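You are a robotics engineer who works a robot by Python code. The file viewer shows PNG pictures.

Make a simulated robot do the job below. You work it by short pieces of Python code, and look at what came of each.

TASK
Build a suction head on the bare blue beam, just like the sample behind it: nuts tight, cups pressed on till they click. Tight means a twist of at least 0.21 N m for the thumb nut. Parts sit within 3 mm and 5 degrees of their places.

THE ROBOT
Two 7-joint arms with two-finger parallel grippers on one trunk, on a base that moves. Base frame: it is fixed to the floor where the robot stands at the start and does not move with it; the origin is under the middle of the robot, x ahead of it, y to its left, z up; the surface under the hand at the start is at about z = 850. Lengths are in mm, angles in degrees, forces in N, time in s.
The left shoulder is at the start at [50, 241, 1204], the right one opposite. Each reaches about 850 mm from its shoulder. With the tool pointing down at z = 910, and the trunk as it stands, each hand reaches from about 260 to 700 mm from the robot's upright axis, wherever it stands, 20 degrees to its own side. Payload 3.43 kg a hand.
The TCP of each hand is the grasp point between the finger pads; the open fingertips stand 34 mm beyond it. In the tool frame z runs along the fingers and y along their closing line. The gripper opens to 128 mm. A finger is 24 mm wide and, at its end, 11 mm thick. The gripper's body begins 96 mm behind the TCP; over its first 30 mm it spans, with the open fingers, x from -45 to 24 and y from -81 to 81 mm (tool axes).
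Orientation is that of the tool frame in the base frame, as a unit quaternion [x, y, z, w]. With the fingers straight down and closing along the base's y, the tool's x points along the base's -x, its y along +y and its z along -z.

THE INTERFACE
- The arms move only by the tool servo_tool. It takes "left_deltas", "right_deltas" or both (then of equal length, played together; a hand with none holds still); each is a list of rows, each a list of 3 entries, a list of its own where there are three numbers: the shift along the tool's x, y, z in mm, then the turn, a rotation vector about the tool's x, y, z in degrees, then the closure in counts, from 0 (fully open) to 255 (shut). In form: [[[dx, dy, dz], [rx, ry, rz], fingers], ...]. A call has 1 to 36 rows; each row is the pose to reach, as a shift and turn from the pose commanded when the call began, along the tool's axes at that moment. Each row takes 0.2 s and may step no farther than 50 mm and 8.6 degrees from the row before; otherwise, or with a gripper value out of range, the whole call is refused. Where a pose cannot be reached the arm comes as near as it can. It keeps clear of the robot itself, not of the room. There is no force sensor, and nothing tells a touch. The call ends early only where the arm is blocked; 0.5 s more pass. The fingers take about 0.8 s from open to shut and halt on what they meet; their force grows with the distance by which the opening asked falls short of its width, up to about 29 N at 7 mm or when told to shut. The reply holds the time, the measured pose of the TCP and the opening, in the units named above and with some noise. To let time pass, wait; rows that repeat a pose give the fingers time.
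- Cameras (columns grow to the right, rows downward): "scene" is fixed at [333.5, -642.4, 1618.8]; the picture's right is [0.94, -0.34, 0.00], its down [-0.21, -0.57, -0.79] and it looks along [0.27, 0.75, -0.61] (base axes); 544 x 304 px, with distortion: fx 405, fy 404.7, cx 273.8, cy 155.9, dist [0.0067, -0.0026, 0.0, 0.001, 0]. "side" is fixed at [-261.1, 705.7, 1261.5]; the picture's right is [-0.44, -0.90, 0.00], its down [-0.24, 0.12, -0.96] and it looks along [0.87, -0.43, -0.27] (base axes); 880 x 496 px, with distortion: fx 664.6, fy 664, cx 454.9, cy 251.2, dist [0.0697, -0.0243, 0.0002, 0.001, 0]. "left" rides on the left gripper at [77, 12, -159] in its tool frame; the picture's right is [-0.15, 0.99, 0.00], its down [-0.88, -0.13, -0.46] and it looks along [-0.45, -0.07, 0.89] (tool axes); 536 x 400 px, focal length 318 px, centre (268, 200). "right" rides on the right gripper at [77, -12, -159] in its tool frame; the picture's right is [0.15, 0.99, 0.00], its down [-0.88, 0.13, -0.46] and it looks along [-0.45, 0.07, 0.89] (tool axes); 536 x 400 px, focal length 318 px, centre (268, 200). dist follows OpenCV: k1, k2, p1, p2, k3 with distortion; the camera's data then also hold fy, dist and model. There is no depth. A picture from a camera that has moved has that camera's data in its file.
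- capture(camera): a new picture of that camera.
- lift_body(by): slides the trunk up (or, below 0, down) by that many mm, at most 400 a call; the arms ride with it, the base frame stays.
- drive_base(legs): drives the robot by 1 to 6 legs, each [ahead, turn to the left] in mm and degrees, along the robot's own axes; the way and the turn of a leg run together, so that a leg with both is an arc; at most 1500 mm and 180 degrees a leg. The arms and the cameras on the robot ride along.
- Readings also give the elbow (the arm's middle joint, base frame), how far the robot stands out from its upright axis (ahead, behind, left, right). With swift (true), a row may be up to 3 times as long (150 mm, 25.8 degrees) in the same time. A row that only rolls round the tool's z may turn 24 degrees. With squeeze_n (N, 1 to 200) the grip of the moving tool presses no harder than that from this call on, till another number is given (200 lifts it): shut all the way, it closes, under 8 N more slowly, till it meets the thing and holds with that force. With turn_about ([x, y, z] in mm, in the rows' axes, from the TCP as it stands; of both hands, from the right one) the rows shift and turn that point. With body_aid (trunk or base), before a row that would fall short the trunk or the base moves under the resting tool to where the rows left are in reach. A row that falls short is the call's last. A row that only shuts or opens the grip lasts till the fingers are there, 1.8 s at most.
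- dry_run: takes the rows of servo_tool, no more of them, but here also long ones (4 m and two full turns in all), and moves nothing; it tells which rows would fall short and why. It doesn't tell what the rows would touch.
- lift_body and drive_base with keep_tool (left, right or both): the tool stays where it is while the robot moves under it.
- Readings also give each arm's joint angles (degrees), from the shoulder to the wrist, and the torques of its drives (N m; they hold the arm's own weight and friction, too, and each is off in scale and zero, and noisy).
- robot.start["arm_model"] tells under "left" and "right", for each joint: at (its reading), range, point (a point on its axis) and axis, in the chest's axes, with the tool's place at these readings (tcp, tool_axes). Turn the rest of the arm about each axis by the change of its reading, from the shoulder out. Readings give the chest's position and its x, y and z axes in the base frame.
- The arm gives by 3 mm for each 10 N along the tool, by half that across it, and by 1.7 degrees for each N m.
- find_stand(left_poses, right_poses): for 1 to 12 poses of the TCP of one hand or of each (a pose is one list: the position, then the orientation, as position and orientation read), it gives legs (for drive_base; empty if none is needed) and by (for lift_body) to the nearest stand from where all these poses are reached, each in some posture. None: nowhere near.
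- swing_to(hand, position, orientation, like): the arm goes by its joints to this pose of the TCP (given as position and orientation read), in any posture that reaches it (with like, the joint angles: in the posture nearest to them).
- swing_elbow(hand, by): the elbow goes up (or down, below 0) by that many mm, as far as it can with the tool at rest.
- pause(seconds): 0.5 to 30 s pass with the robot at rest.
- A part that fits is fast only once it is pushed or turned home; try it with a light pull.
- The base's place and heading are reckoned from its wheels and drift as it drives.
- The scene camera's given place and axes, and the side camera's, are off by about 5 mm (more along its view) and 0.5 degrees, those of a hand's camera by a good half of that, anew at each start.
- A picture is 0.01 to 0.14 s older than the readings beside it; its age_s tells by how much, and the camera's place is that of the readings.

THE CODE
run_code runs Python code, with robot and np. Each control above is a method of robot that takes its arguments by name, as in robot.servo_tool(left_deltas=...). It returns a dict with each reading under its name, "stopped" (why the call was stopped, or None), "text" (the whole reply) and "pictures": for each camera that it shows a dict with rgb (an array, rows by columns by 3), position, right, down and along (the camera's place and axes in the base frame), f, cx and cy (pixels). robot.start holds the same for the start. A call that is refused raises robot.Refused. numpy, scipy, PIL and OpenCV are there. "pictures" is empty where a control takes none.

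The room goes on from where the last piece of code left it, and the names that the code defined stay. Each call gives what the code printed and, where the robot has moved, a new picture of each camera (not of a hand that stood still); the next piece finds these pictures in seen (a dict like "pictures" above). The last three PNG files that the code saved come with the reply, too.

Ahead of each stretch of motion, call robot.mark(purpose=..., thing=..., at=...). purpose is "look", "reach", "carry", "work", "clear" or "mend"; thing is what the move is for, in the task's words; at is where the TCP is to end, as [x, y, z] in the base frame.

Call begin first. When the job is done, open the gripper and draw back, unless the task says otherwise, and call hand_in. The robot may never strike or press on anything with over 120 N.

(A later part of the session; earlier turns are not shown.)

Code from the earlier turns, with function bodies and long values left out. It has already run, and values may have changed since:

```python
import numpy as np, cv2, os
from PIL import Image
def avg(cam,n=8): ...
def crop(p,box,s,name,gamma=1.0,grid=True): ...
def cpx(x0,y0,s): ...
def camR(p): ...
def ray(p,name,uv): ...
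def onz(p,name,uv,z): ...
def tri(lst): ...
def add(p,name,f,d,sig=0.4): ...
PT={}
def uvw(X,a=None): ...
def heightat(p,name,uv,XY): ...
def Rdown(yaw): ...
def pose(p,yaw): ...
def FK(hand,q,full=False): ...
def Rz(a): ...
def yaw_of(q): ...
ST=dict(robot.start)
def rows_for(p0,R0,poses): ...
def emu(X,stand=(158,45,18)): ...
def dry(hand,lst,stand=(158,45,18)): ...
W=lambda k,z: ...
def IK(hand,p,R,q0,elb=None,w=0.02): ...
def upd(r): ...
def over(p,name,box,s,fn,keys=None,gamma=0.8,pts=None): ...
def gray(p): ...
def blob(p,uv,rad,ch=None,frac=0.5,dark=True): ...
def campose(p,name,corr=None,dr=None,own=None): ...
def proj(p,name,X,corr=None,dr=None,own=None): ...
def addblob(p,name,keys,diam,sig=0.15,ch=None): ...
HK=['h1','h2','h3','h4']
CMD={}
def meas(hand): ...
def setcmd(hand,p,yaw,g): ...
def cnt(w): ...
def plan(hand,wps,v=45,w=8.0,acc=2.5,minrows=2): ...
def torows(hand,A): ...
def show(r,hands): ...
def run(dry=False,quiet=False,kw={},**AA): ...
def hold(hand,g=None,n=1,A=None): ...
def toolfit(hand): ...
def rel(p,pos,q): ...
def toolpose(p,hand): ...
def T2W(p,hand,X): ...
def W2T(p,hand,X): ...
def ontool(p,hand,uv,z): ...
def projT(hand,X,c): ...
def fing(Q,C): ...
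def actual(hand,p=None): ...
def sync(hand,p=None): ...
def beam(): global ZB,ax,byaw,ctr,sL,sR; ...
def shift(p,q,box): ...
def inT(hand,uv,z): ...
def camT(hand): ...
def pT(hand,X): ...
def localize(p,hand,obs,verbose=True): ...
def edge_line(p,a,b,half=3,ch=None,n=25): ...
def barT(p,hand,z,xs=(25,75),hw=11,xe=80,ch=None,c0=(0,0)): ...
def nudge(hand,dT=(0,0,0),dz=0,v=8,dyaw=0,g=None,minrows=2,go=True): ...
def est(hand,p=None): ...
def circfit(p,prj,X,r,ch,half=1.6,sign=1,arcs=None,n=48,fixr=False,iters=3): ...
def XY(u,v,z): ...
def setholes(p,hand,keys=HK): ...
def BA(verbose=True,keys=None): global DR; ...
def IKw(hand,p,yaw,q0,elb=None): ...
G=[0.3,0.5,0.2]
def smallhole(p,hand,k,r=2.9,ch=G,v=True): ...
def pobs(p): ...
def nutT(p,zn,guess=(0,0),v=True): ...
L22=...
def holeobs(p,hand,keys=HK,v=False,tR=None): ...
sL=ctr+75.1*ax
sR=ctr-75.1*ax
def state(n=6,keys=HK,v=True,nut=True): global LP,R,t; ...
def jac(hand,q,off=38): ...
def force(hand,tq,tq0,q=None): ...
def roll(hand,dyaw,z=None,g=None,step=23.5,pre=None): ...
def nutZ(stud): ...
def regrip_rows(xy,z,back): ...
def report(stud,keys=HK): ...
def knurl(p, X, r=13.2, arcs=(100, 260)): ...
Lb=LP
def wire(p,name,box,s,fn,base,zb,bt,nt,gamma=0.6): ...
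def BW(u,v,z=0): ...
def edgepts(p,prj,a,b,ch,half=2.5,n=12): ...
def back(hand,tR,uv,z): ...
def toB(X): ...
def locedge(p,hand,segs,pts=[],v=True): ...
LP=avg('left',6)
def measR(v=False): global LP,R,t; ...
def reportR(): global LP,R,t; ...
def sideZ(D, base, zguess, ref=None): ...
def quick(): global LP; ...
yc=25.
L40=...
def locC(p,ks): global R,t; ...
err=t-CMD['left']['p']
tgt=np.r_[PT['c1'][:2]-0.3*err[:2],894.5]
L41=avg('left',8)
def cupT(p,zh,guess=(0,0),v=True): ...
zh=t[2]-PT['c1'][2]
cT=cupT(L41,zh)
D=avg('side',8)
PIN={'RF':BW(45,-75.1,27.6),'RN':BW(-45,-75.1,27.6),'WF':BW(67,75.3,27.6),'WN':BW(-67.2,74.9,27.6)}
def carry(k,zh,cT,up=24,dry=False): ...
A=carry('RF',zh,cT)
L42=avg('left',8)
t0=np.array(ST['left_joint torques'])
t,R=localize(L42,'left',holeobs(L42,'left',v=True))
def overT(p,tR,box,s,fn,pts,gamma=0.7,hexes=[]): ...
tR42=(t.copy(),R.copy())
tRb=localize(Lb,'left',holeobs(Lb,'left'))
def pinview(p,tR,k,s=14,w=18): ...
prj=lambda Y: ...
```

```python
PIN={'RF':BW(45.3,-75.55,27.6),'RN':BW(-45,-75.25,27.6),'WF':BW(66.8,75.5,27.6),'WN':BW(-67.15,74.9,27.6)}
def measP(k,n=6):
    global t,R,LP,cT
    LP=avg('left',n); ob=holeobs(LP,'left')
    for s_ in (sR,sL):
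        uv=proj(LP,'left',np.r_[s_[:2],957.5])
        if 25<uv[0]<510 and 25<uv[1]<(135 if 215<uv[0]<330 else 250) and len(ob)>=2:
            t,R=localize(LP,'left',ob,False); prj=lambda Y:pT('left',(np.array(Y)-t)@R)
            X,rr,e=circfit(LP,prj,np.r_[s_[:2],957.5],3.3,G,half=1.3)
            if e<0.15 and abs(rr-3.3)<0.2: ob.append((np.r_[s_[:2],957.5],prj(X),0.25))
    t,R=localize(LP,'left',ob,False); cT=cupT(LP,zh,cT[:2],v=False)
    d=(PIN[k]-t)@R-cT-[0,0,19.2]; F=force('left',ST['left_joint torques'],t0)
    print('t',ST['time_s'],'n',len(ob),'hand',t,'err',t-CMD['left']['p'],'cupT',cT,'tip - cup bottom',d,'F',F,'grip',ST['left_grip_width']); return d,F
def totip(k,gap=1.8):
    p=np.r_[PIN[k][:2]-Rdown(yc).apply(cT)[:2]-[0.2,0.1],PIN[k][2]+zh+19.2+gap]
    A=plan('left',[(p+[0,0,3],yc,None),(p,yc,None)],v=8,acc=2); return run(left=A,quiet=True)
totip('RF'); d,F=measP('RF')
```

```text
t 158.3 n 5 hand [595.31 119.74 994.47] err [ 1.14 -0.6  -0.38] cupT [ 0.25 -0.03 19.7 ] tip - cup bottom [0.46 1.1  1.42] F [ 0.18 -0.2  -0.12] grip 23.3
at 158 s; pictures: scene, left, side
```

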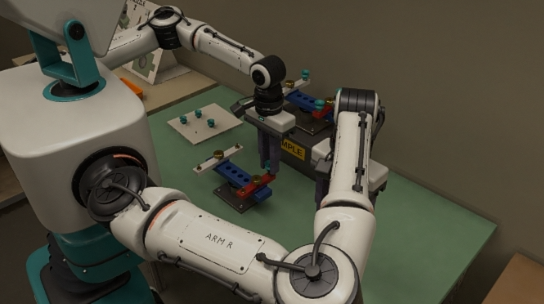

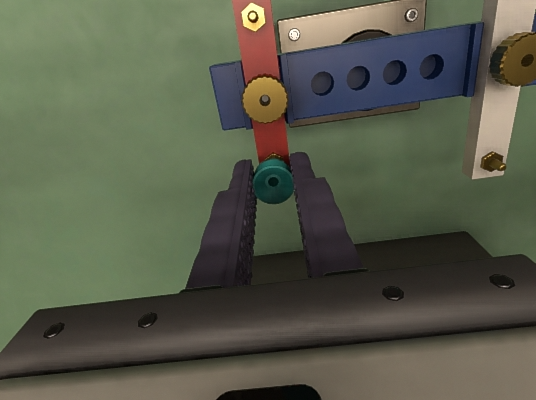

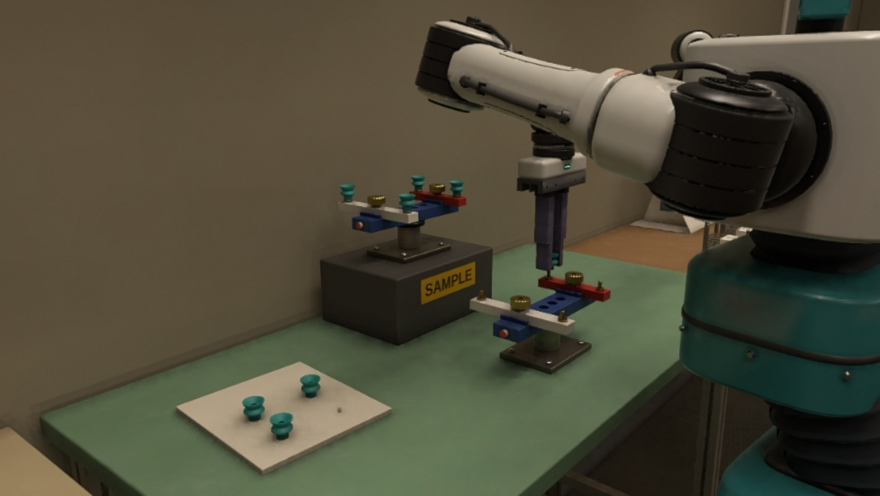

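```python
def enter(k,d,depth=3.6,gain=0.65):
    c=CMD['left']; p=c['p']+Rdown(yc).apply([d[0]*gain,d[1]*gain,0]); z1=c['p'][2]-max(d[2]-1,0.2); z2=c['p'][2]-d[2]-depth
    A=np.array([[*p[:2],z,yc,255] for z in np.r_[z1,np.linspace(z1,z2,4)[1:]]]); return run(left=A,quiet=True)
enter('RF',d); d,F=measP('RF')
```

```text
t 159.3 n 5 hand [593.19 120.55 993.01] err [-0.41 -0.31  3.19] cupT [ 0.24 -0.04 19.7 ] tip - cup bottom [-1.12 -0.46 -0.03] F [-0.15  0.26  4.86] grip 23.3
at 159 s; pictures: scene, side
```

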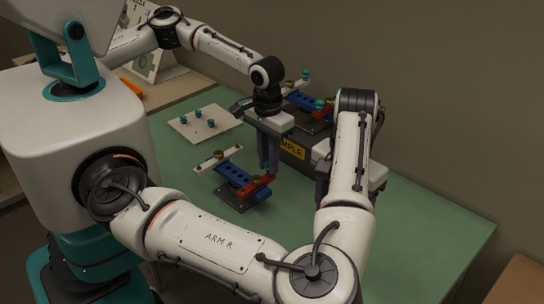

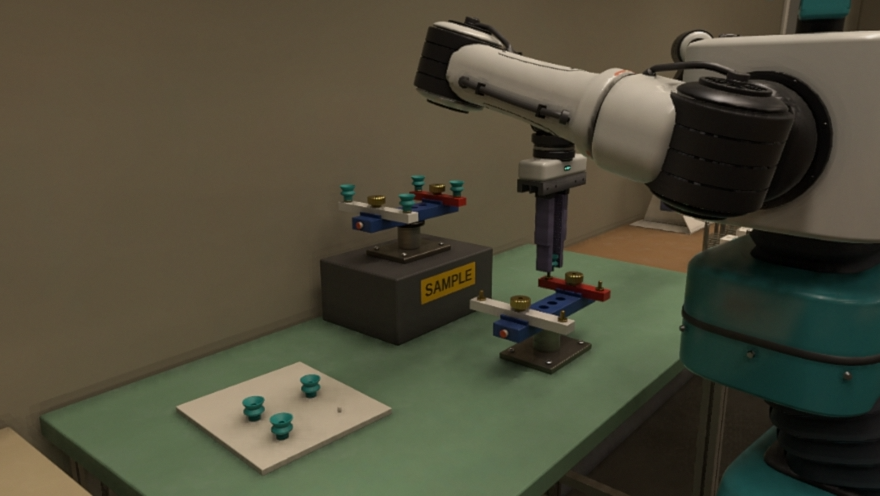

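```python
def slide(d,F,gain=1.15):
    c=CMD['left']; dv=Rdown(yc).apply([d[0]*gain,d[1]*gain,0]); up=max(F[2]-2.0,0)*0.4; p=c['p']
    A=np.array([[*(p+dv*0.4+[0,0,up]),yc,255],[*(p+dv+[0,0,up]),yc,255],[*(p+dv+[0,0,up-0.8]),yc,255]]); return run(left=A,quiet=True)
slide(d,F); d,F=measP('RF')
```

```text
t 160.3 n 5 hand [594.49 120.49 990.99] err [-0.5  -0.44  0.83] cupT [ 0.25 -0.02 19.7 ] tip - cup bottom [ 0.09  0.07 -2.05] F [1.03 0.62 0.28] grip 23.3
at 160 s; pictures: scene, side
```

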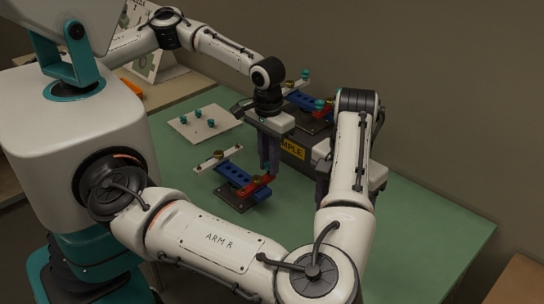

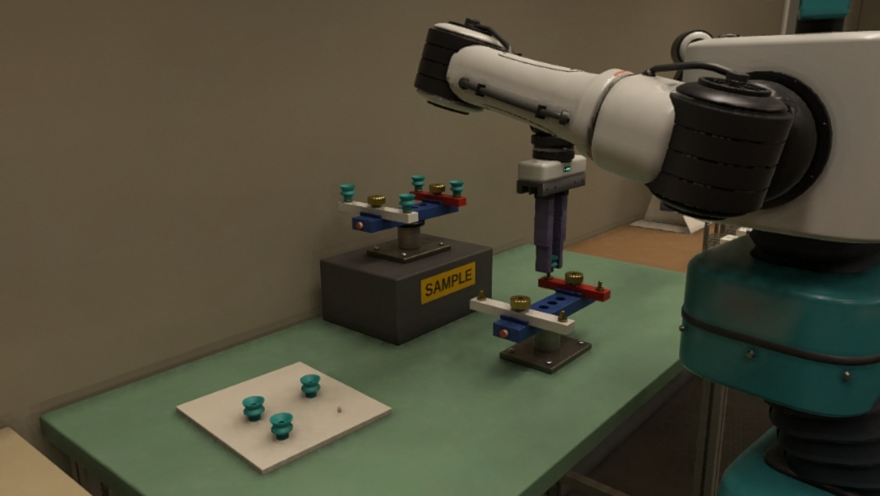

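```python
def pressto(z,v=2.6,xy=None):
    c=CMD['left']; p=c['p'].copy(); p[2]=z
    if xy is not None: p[:2]=xy
    return run(left=plan('left',[(p,yc,None)],v=v,acc=1.2),quiet=True)
robot.mark(purpose='work',thing='cup',at=[594.4,120.4,981.5])
pressto(977.5,xy=CMD['left']['p'][:2]-[0.3,0.2]); d,F=measP('RF')
D=avg('side',10); crop(D,(525,245,585,295),16,'b.png',0.6); crop(LP,(240,140,310,210),12,'a.png',0.7)
```

```text
t 161.7 n 5 hand [594.73 120.44 982.17] err [ 0.04 -0.28  4.67] cupT [ 0.27 -0.02 19.7 ] tip - cup bottom [  0.36   0.04 -10.87] F [-1.46  3.68  9.51] grip 23.3
at 162 s; pictures: scene, left, side, b.png, a.png
```

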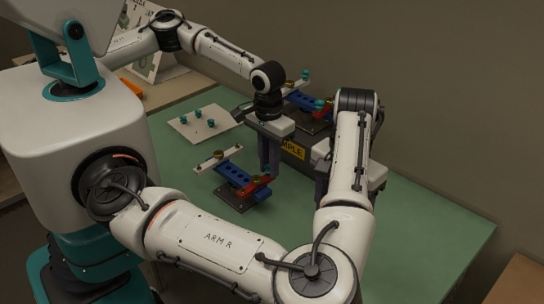

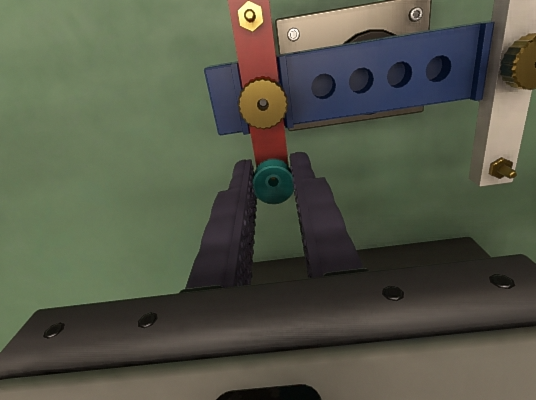

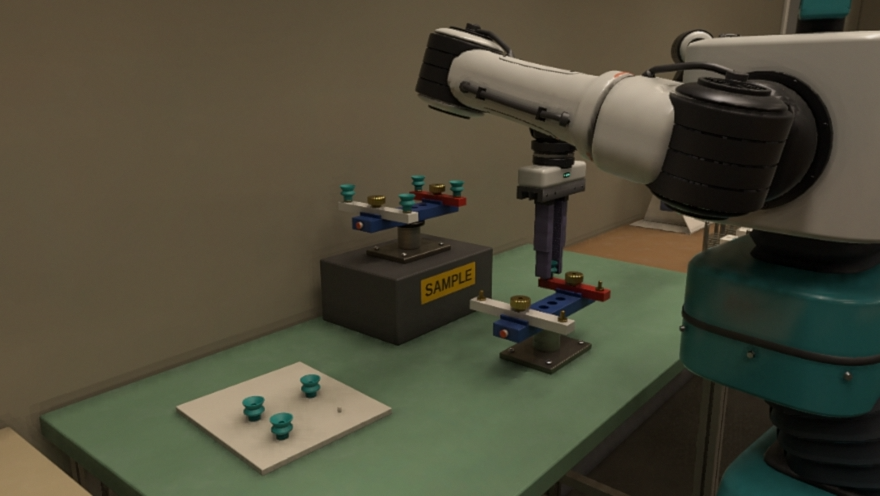

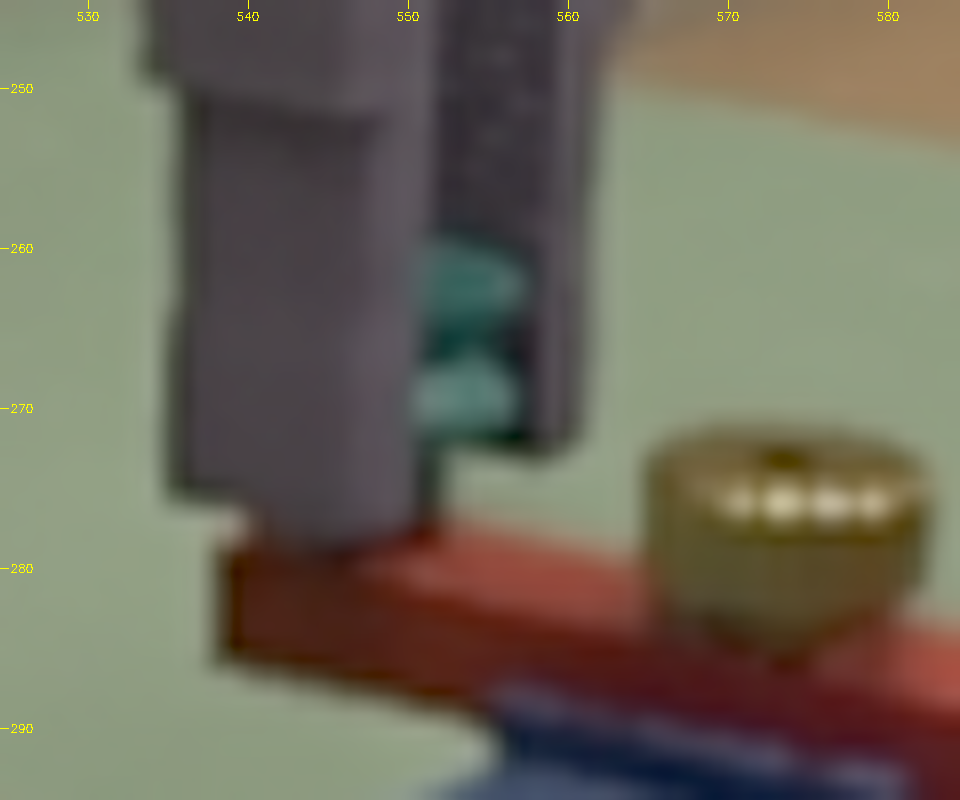

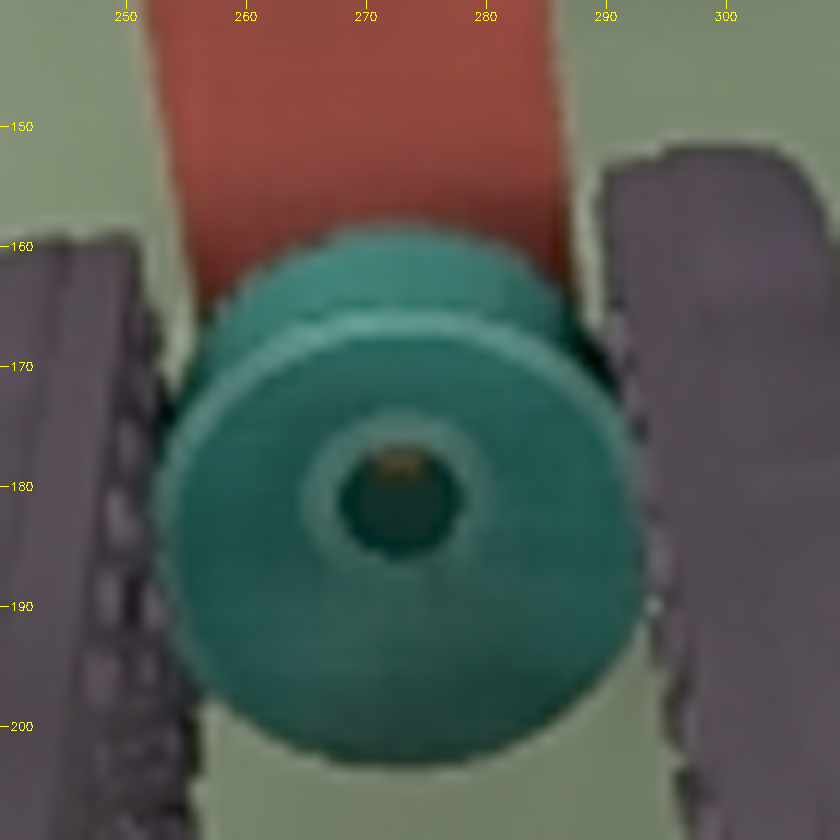

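```python
pressto(973.0); d,F=measP('RF')
D=avg('side',10); crop(D,(525,245,585,295),16,'b.png',0.6); crop(LP,(240,140,310,210),12,'a.png',0.7)
```

```text
t 162.5 n 5 hand [594.72 120.57 981.98] err [ 0.03 -0.16  8.98] cupT [ 0.24 -0.03 19.7 ] tip - cup bottom [  0.41   0.05 -11.06] F [-1.7   2.64 19.52] grip 23.3
at 163 s; pictures: scene, side, b.png, a.png
```

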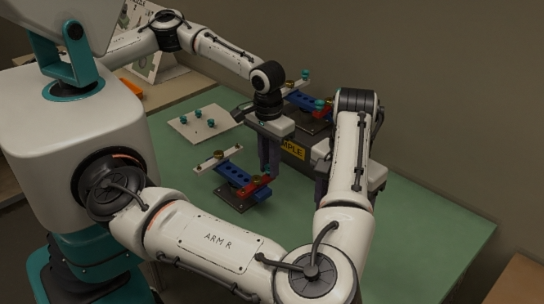

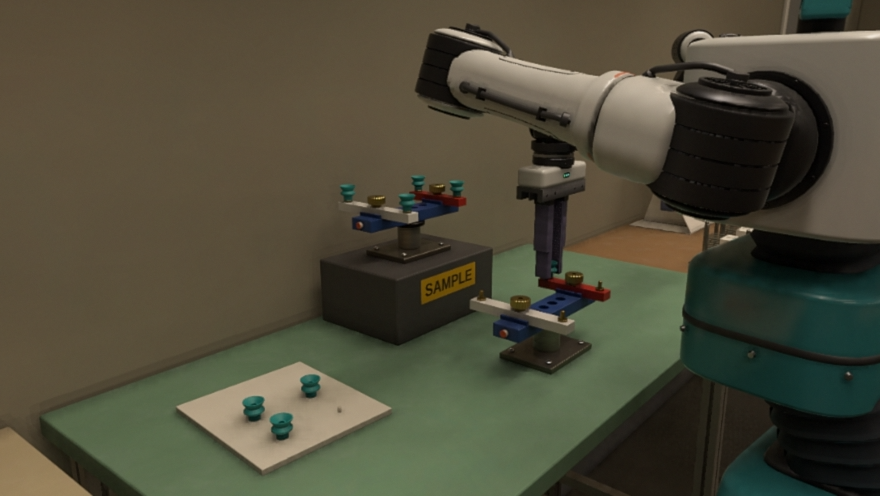

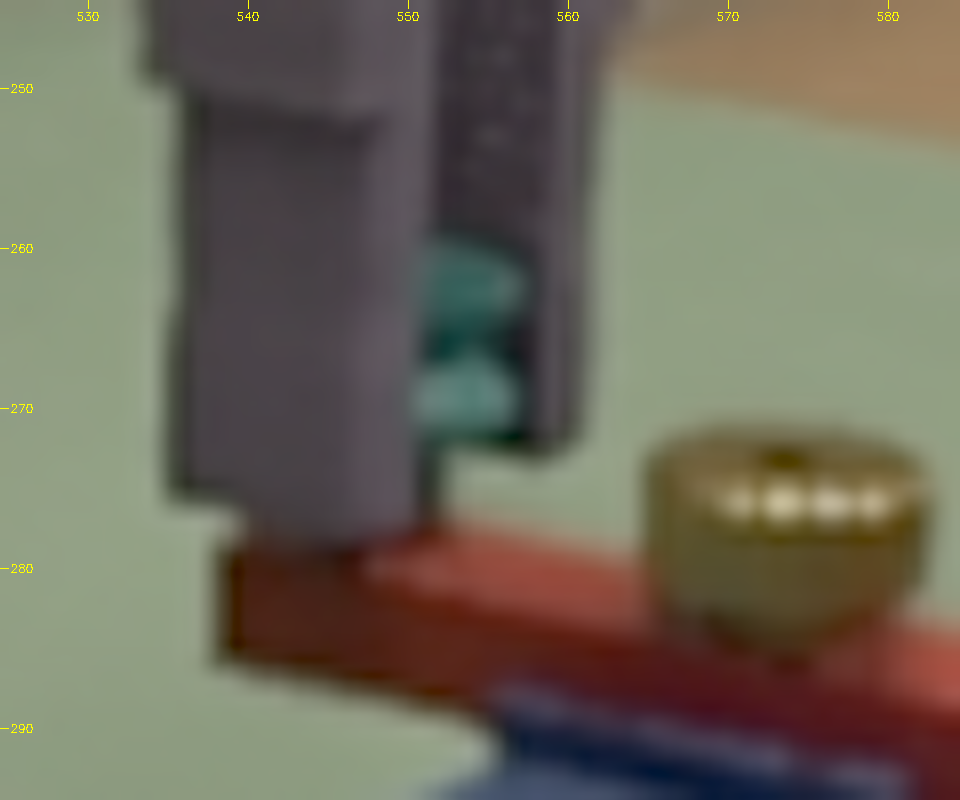

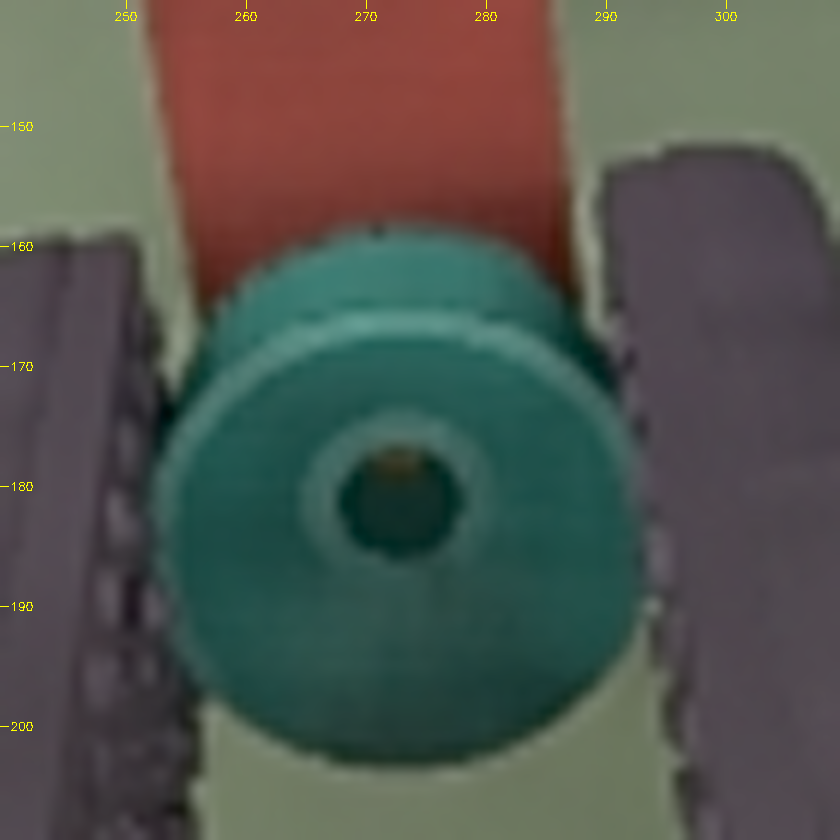

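```python
pressto(984.3,v=5); d,F=measP('RF')
```

```text
t 163.6 n 5 hand [594.87 120.56 981.88] err [ 0.19 -0.16 -2.42] cupT [ 0.23 -0.03 19.7 ] tip - cup bottom [  0.46   0.09 -11.15] F [-1.53  0.79 -5.24] grip 23.3
at 164 s; pictures: scene, side
```

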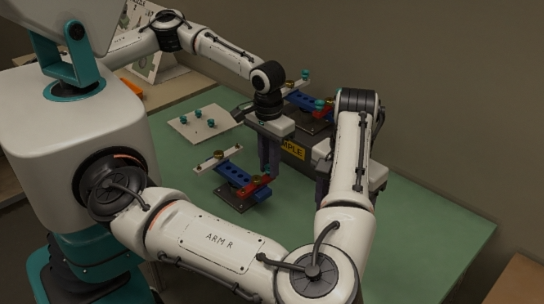

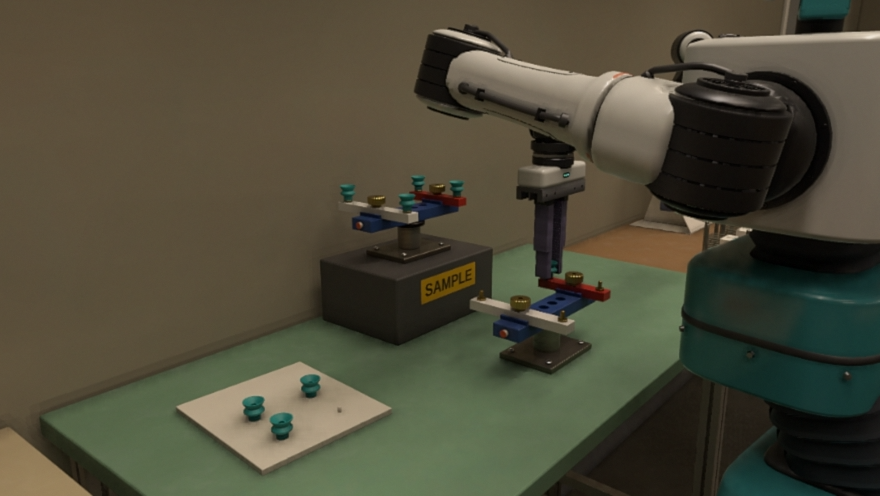

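```python
def fetch(ck,others,via=None):
    global t,R,zh,cT
    c=dict(CMD['left']); tgt=np.r_[PT[ck][:2],925]
    robot.mark(purpose='clear',thing='cup',at=[float(c['p'][0]),float(c['p'][1]),1015])
    run(left=hold('left',cnt(38)),quiet=True)
    p0=CMD['left']['p']; d=tgt-p0; d[2]=0; L=np.linalg.norm(d); d/=L
    A=plan('left',[(p0+[0,0,28],yc,None),(np.r_[(p0+d*50)[:2],1028],yc,cnt(42)),(np.r_[(tgt-d*min(110,L*0.4))[:2],1012],yc,None),(tgt-d*1.5+[0,0,22],yc,None),(tgt,yc,None)],v=42,acc=3)
    r=run(dry=True,left=A)
    if 'every row' not in r['text']: return False
    robot.mark(purpose='reach',thing='cup',at=[float(tgt[0]),float(tgt[1]),895])
    r=run(left=A,quiet=True)
    if r['stopped']: return False
    p=avg('left',6); locC(p,[ck]+others); err=t-CMD['left']['p']; off=(PT[ck]-t)@R; print('cup in tool',off,'err',err)
    if np.hypot(*off[:2])>5: return False
    tgt=np.r_[PT[ck][:2]-0.3*err[:2],894.5]
    A=plan('left',[(tgt,yc,cnt(38))],v=16); A=np.vstack([A,hold('left',255,1,A)])
    r=run(left=A); p=avg('left',8)
    zs=[ST['left_position'][2],toolpose(p,'left')[0][2],tgt[2]+0.2]
    zh=np.mean(zs)-PT[ck][2]; print(zs); cT=cupT(p,zh); crop(p,(210,130,330,260),7,'a.png',0.7)
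    return 22<ST['left_grip_width']<26
ok=fetch('c2',['c3']); print(ok)
D=avg('side',12); crop(D,(465,245,625,350),8,'b.png',0.6)
```

```text
15 rows every row is in reach
loc [528.86 527.66 924.32] yaw 24.73 tilt [-0.01 -0.13] d [ 2.   -2.21 -0.53  0.01  0.01 -0.35] res [0.06 0.05]
cup in tool [ 1.95 -0.57 49.09] err [ 1.54  1.45 -0.68]
left t 169.9 pos [526.9 527.2 895.5] err [0.05 1.42 1.  ] yaw 25.18 tilt [-0.09 -0.14] grip 23.5 
  q [94.3, 54.4, -109.2, 87.9, 93.4, -74.5, 39.5] tq [13.01, -0.84, 6.5, -0.4, 0.08, -0.06, -0.07] chest z 1202.7  
[895.5, np.float64(896.5583982316263), np.float64(894.7)]
cup hole in tool [-1.36  0.02 20.35] 3.2 0.06
True
at 170 s; pictures: scene, left, side, a.png, b.png
```

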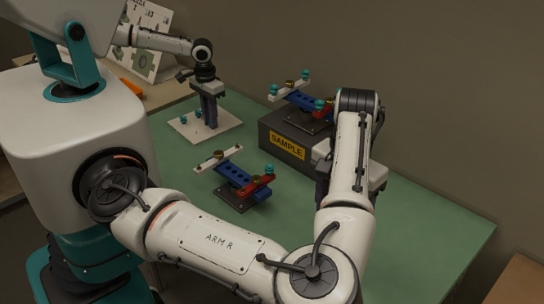

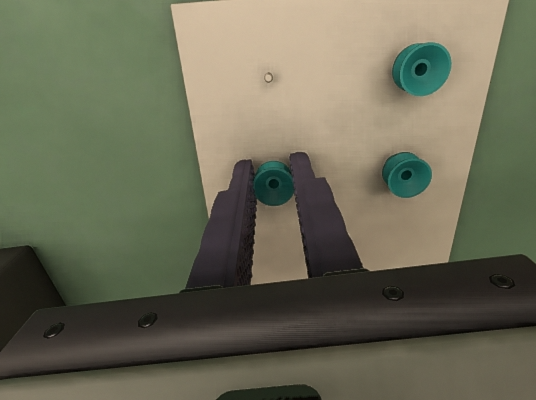

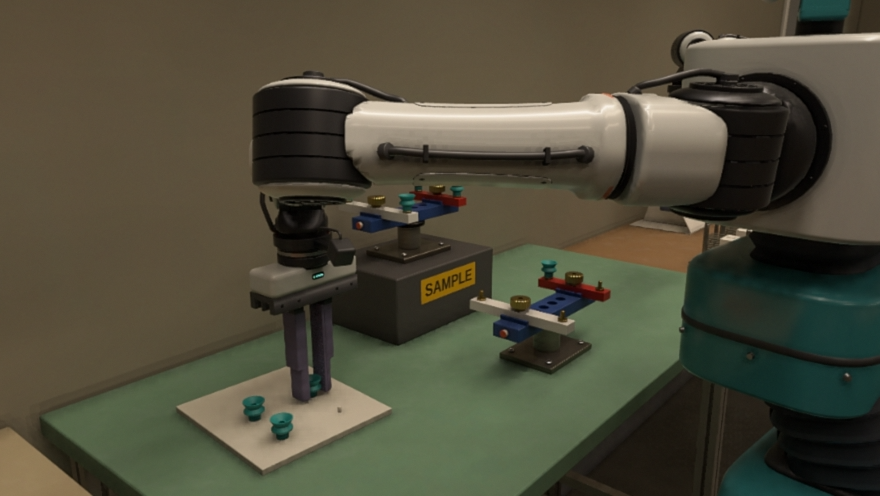

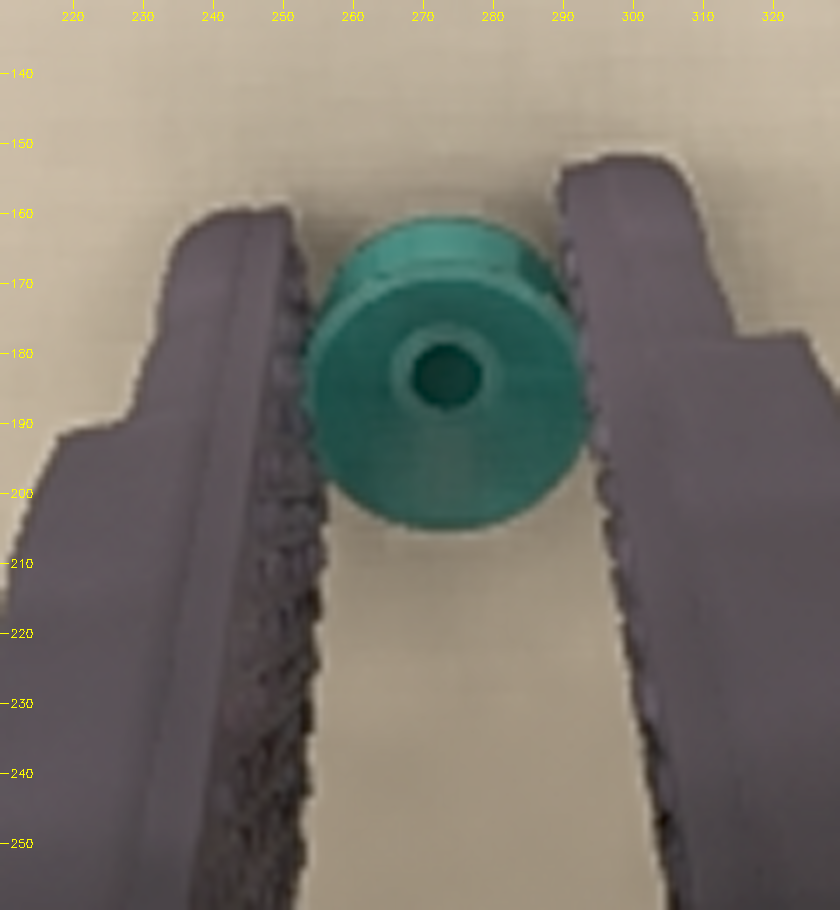

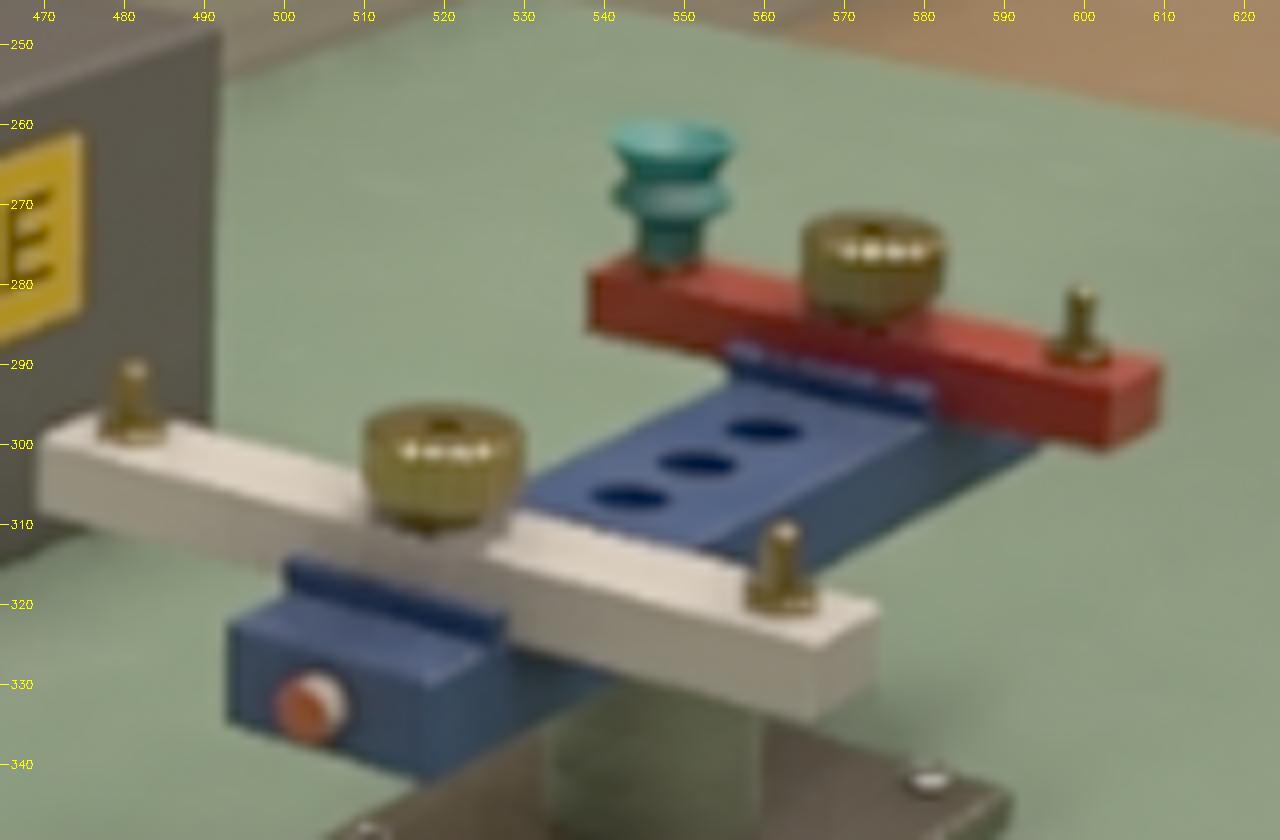

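```python
p=avg('left',6); locC(p,['c3','c4']); zh=(t[2]-PT['c2'][2])*0.6+zh*0.4; cT=cupT(p,zh,cT[:2])
def carry(k,up=7):
    global t0
    tgt=np.r_[PIN[k][:2]-Rdown(yc).apply(cT)[:2],PIN[k][2]+zh+19.2+up]
    p0=CMD['left']['p']; d=tgt-p0; d[2]=0; L=np.linalg.norm(d); d/=L
    A=plan('left',[(p0+[0,0,28],yc,None),(np.r_[(p0+d*55)[:2],985],yc,None),(np.r_[(p0+d*min(170,L*0.55))[:2],1028],yc,None),(np.r_[(tgt-d*45)[:2],1024],yc,None),(tgt-d*2+[0,0,7],yc,None),(tgt,yc,None)],v=38,acc=4)
    r=run(dry=True,left=A)
    if 'every row' not in r['text']: return False
    robot.mark(purpose='carry',thing='cup',at=[float(tgt[0]),float(tgt[1]),982])
    r=run(left=A); t0=np.array(ST['left_joint torques']); return not r['stopped']
def land(k,depth=1.5,d=None):
    p=np.r_[PIN[k][:2]-Rdown(yc).apply(cT)[:2]-[0.1,-0.2],PIN[k][2]+zh+19.2-depth]
    return run(left=plan('left',[(p+[0,0,3.5],yc,None),(p,yc,None)],v=2.8,acc=1.2),quiet=True)
if carry('RN'):
    d,F=measP('RN'); overT(LP,(t,R),(200,100,480,280),4,'a.png',[(PT[k],7.6) for k in HK])
    if np.hypot(*d[:2])<4 and d[2]>3:
        land('RN'); d,F=measP('RN')
```

```text
loc [526.71 524.98 895.54] yaw 24.74 tilt [-0.07 -0.25] d [ 1.16 -1.17 -1.02 -0.02  0.03 -0.28] res [0.07 0.08]
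cup hole in tool [-1.35  0.02 20.32] 3.2 0.06
18 rows every row is in reach
left t 173.9 pos [ 511.9   80.7 1000.1] err [ 0.96 -1.15 -0.57] yaw 25.18 tilt [-0.09 -0.14] grip 23.5 
  q [105.4, 0.0, -99.0, 96.7, 104.6, -79.5, 101.1] tq [12.85, 2.0, 6.62, -1.4, 0.04, -0.03, -0.09] chest z 1204.6  
t 173.9 n 4 hand [511.69  79.69 999.96] err [ 0.75 -2.16 -0.7 ] cupT [-1.39  0.   20.32] tip - cup bottom [-0.32  2.36  6.29] F [-0. -0. -0.] grip 23.5
t 175.0 n 3 hand [510.31  80.39 993.29] err [-0.48 -1.66  1.12] cupT [-1.41  0.   20.32] tip - cup bottom [-1.21  1.17 -0.39] F [-0.45  0.85  5.08] grip 23.5
at 175 s; pictures: scene, left, side, a.png
```

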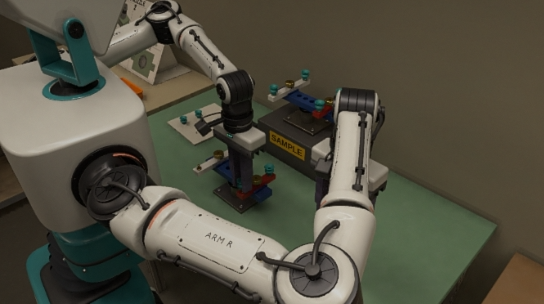

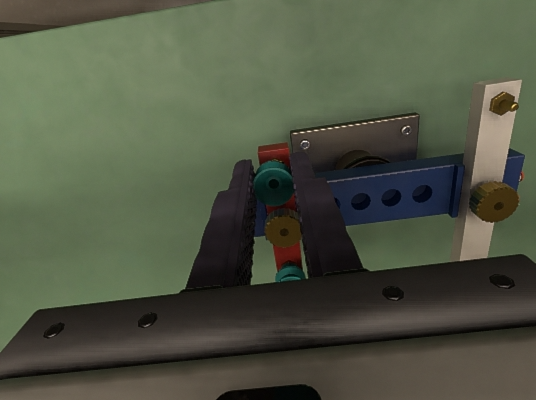

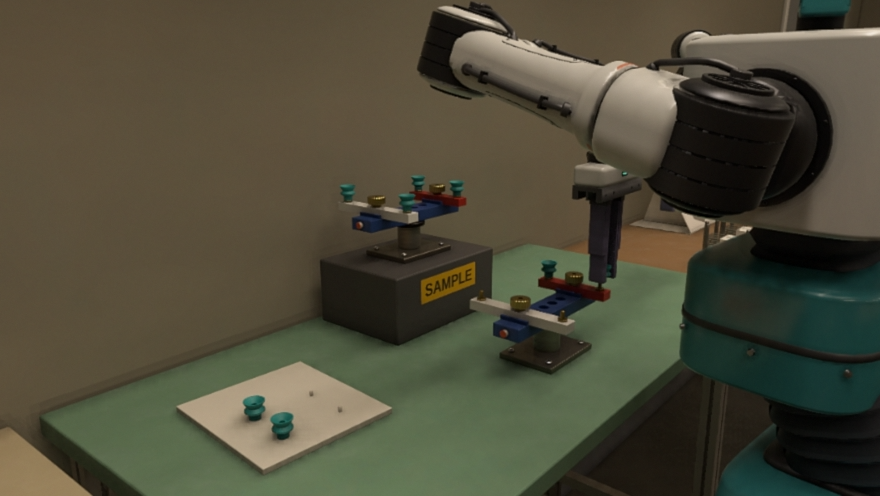

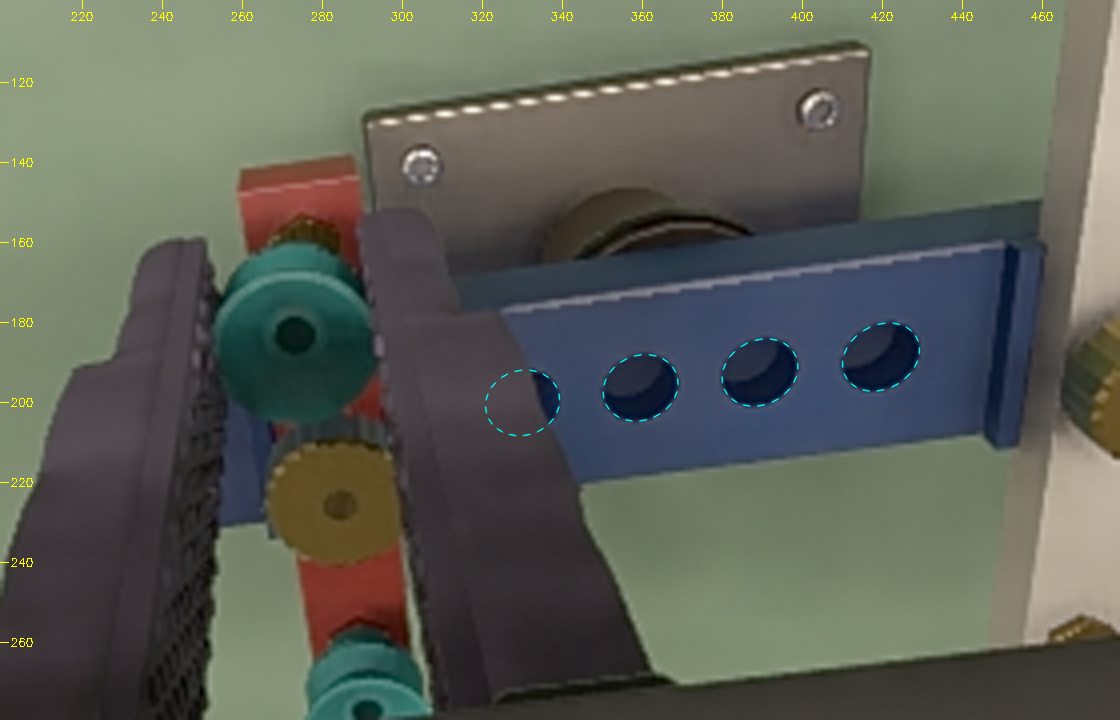

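```python
def measP(k,n=6):
    global t,R,LP,cT
    LP=avg('left',n); ob=holeobs(LP,'left'); nh=len(ob)
    t,R=localize(LP,'left',ob,False) if nh>=2 else toolpose(LP,'left')
    for s_ in (sR,sL):
        prj=lambda Y:pT('left',(np.array(Y)-t)@R); X0=np.r_[s_[:2],957.5]; uv=prj(X0)
        if 15<uv[0]<520 and 15<uv[1]<250:
            try: X,rr,e=circfit(LP,prj,X0,3.3,G,half=1.3)
            except Exception: continue
            if e<0.2 and abs(rr-3.3)<0.25 and np.linalg.norm(X-X0)<1.5: ob.append((X0,prj(X),0.2))
    t,R=localize(LP,'left',ob,False); cT=cupT(LP,zh,cT[:2],v=False)
    d=(PIN[k]-t)@R-cT-[0,0,19.2]; F=force('left',ST['left_joint torques'],t0)
    print('t',ST['time_s'],'n',nh,len(ob),'hand',t,'err',t-CMD['left']['p'],'cupT',cT,'tip - cup bottom',d,'F',F,'grip',ST['left_grip_width']); return d,F
d,F=measP('RN',10)
slide(d,F); d,F=measP('RN')
```

```text
t 175.0 n 3 4 hand [510.22  80.28 993.44] err [-0.58 -1.77  1.27] cupT [-1.4   0.01 20.32] tip - cup bottom [-1.34  1.22 -0.24] F [-0.45  0.85  5.08] grip 23.5
t 175.9 n 3 5 hand [512.27  82.37 993.35] err [ 0.67 -1.61  0.75] cupT [-1.39  0.01 20.32] tip - cup bottom [ 1.34  0.13 -0.32] F [-0.02  0.37  1.46] grip 23.5
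at 176 s; pictures: scene, side
```

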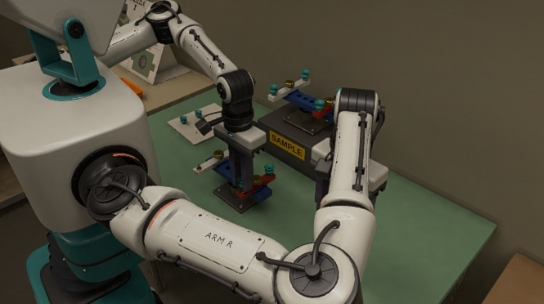

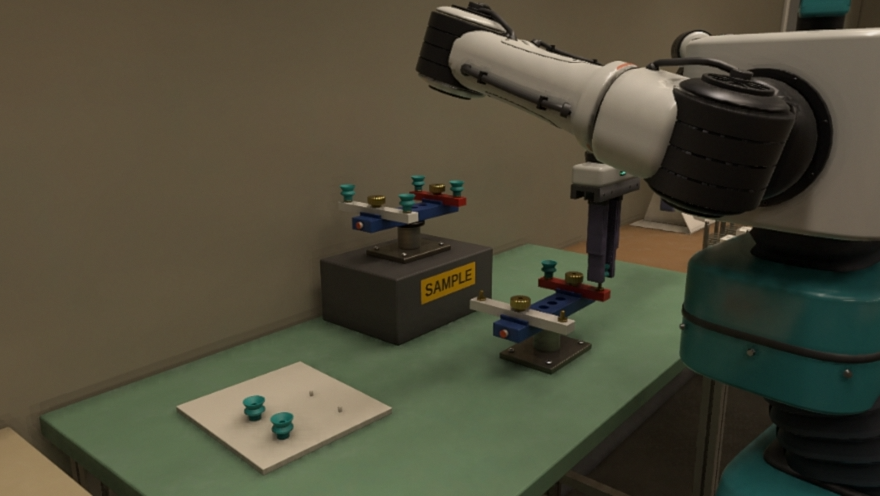

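```python
def slide(d,F,gain=1.0):
    c=CMD['left']; dv=Rdown(yc).apply([d[0]*gain,d[1]*gain,0]); up=float(np.clip((F[2]-3.0)*0.4,-0.8,3)); p=c['p']
    A=np.array([[*(p+dv*0.35+[0,0,up]),yc,255],[*(p+dv*0.7+[0,0,up]),yc,255],[*(p+dv+[0,0,up]),yc,255]]); return run(left=A,quiet=True)
slide(d,F); d,F=measP('RN')
```

```text
t 176.6 n 3 5 hand [510.64  82.27 992.53] err [ 0.32 -1.26  0.55] cupT [-1.4   0.01 20.32] tip - cup bottom [-0.11 -0.42 -1.14] F [ 0.81 -0.21 -0.5 ] grip 23.5
at 177 s; pictures: scene, side
```

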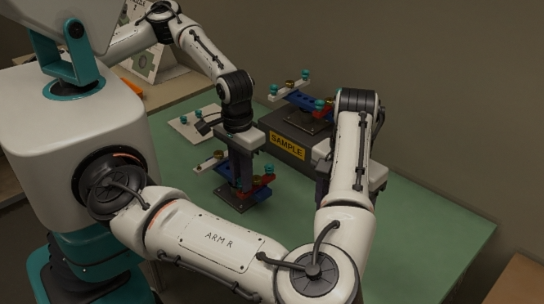

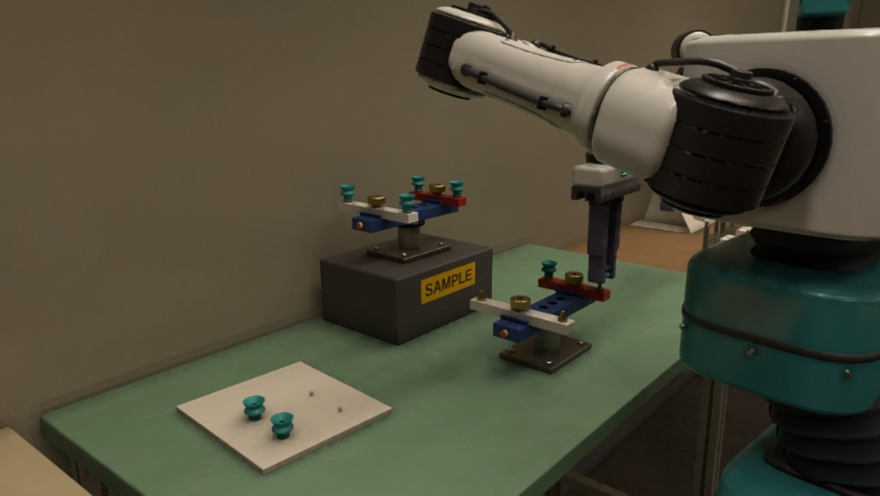

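```python
def home(k,d):
    zs=PIN[k][2]-11.1+zh+19.2
    robot.mark(purpose='work',thing='cup',at=[float(PIN[k][0]),float(PIN[k][1]),float(zs)])
    xy=(CMD['left']['p']+Rdown(yc).apply([d[0]*0.7,d[1]*0.7,0]))[:2]
    pressto(zs-8.3,v=3,xy=xy); d,F=measP(k)
    if d[2]>-10.3 or F[2]<12: print('NOT HOME'); return False
    z1=d[2]; pressto(t[2]+2.3,v=5); d,F=measP(k)
    ok=d[2]<z1+0.6 and F[2]<-2.5; print('held' if ok else 'CHECK'); return ok
ok=home('RN',d)
D=avg('side',10); crop(D,(565,250,625,310),14,'b.png',0.6); crop(LP,(240,140,310,210),12,'a.png',0.7)
```

```text
t 178.3 n 3 5 hand [511.65  82.43 982.12] err [ 1.12 -0.86  7.85] cupT [-1.4   0.   20.32] tip - cup bottom [  0.97  -0.09 -11.55] F [ 1.05  3.65 20.15] grip 23.5
t 179.3 n 3 5 hand [511.71  82.46 982.14] err [ 1.18 -0.84 -2.28] cupT [-1.41  0.01 20.32] tip - cup bottom [  1.    -0.1  -11.53] F [ 3.29 -1.19 -4.75] grip 23.5
held
at 179 s; pictures: scene, left, side, b.png, a.png
```

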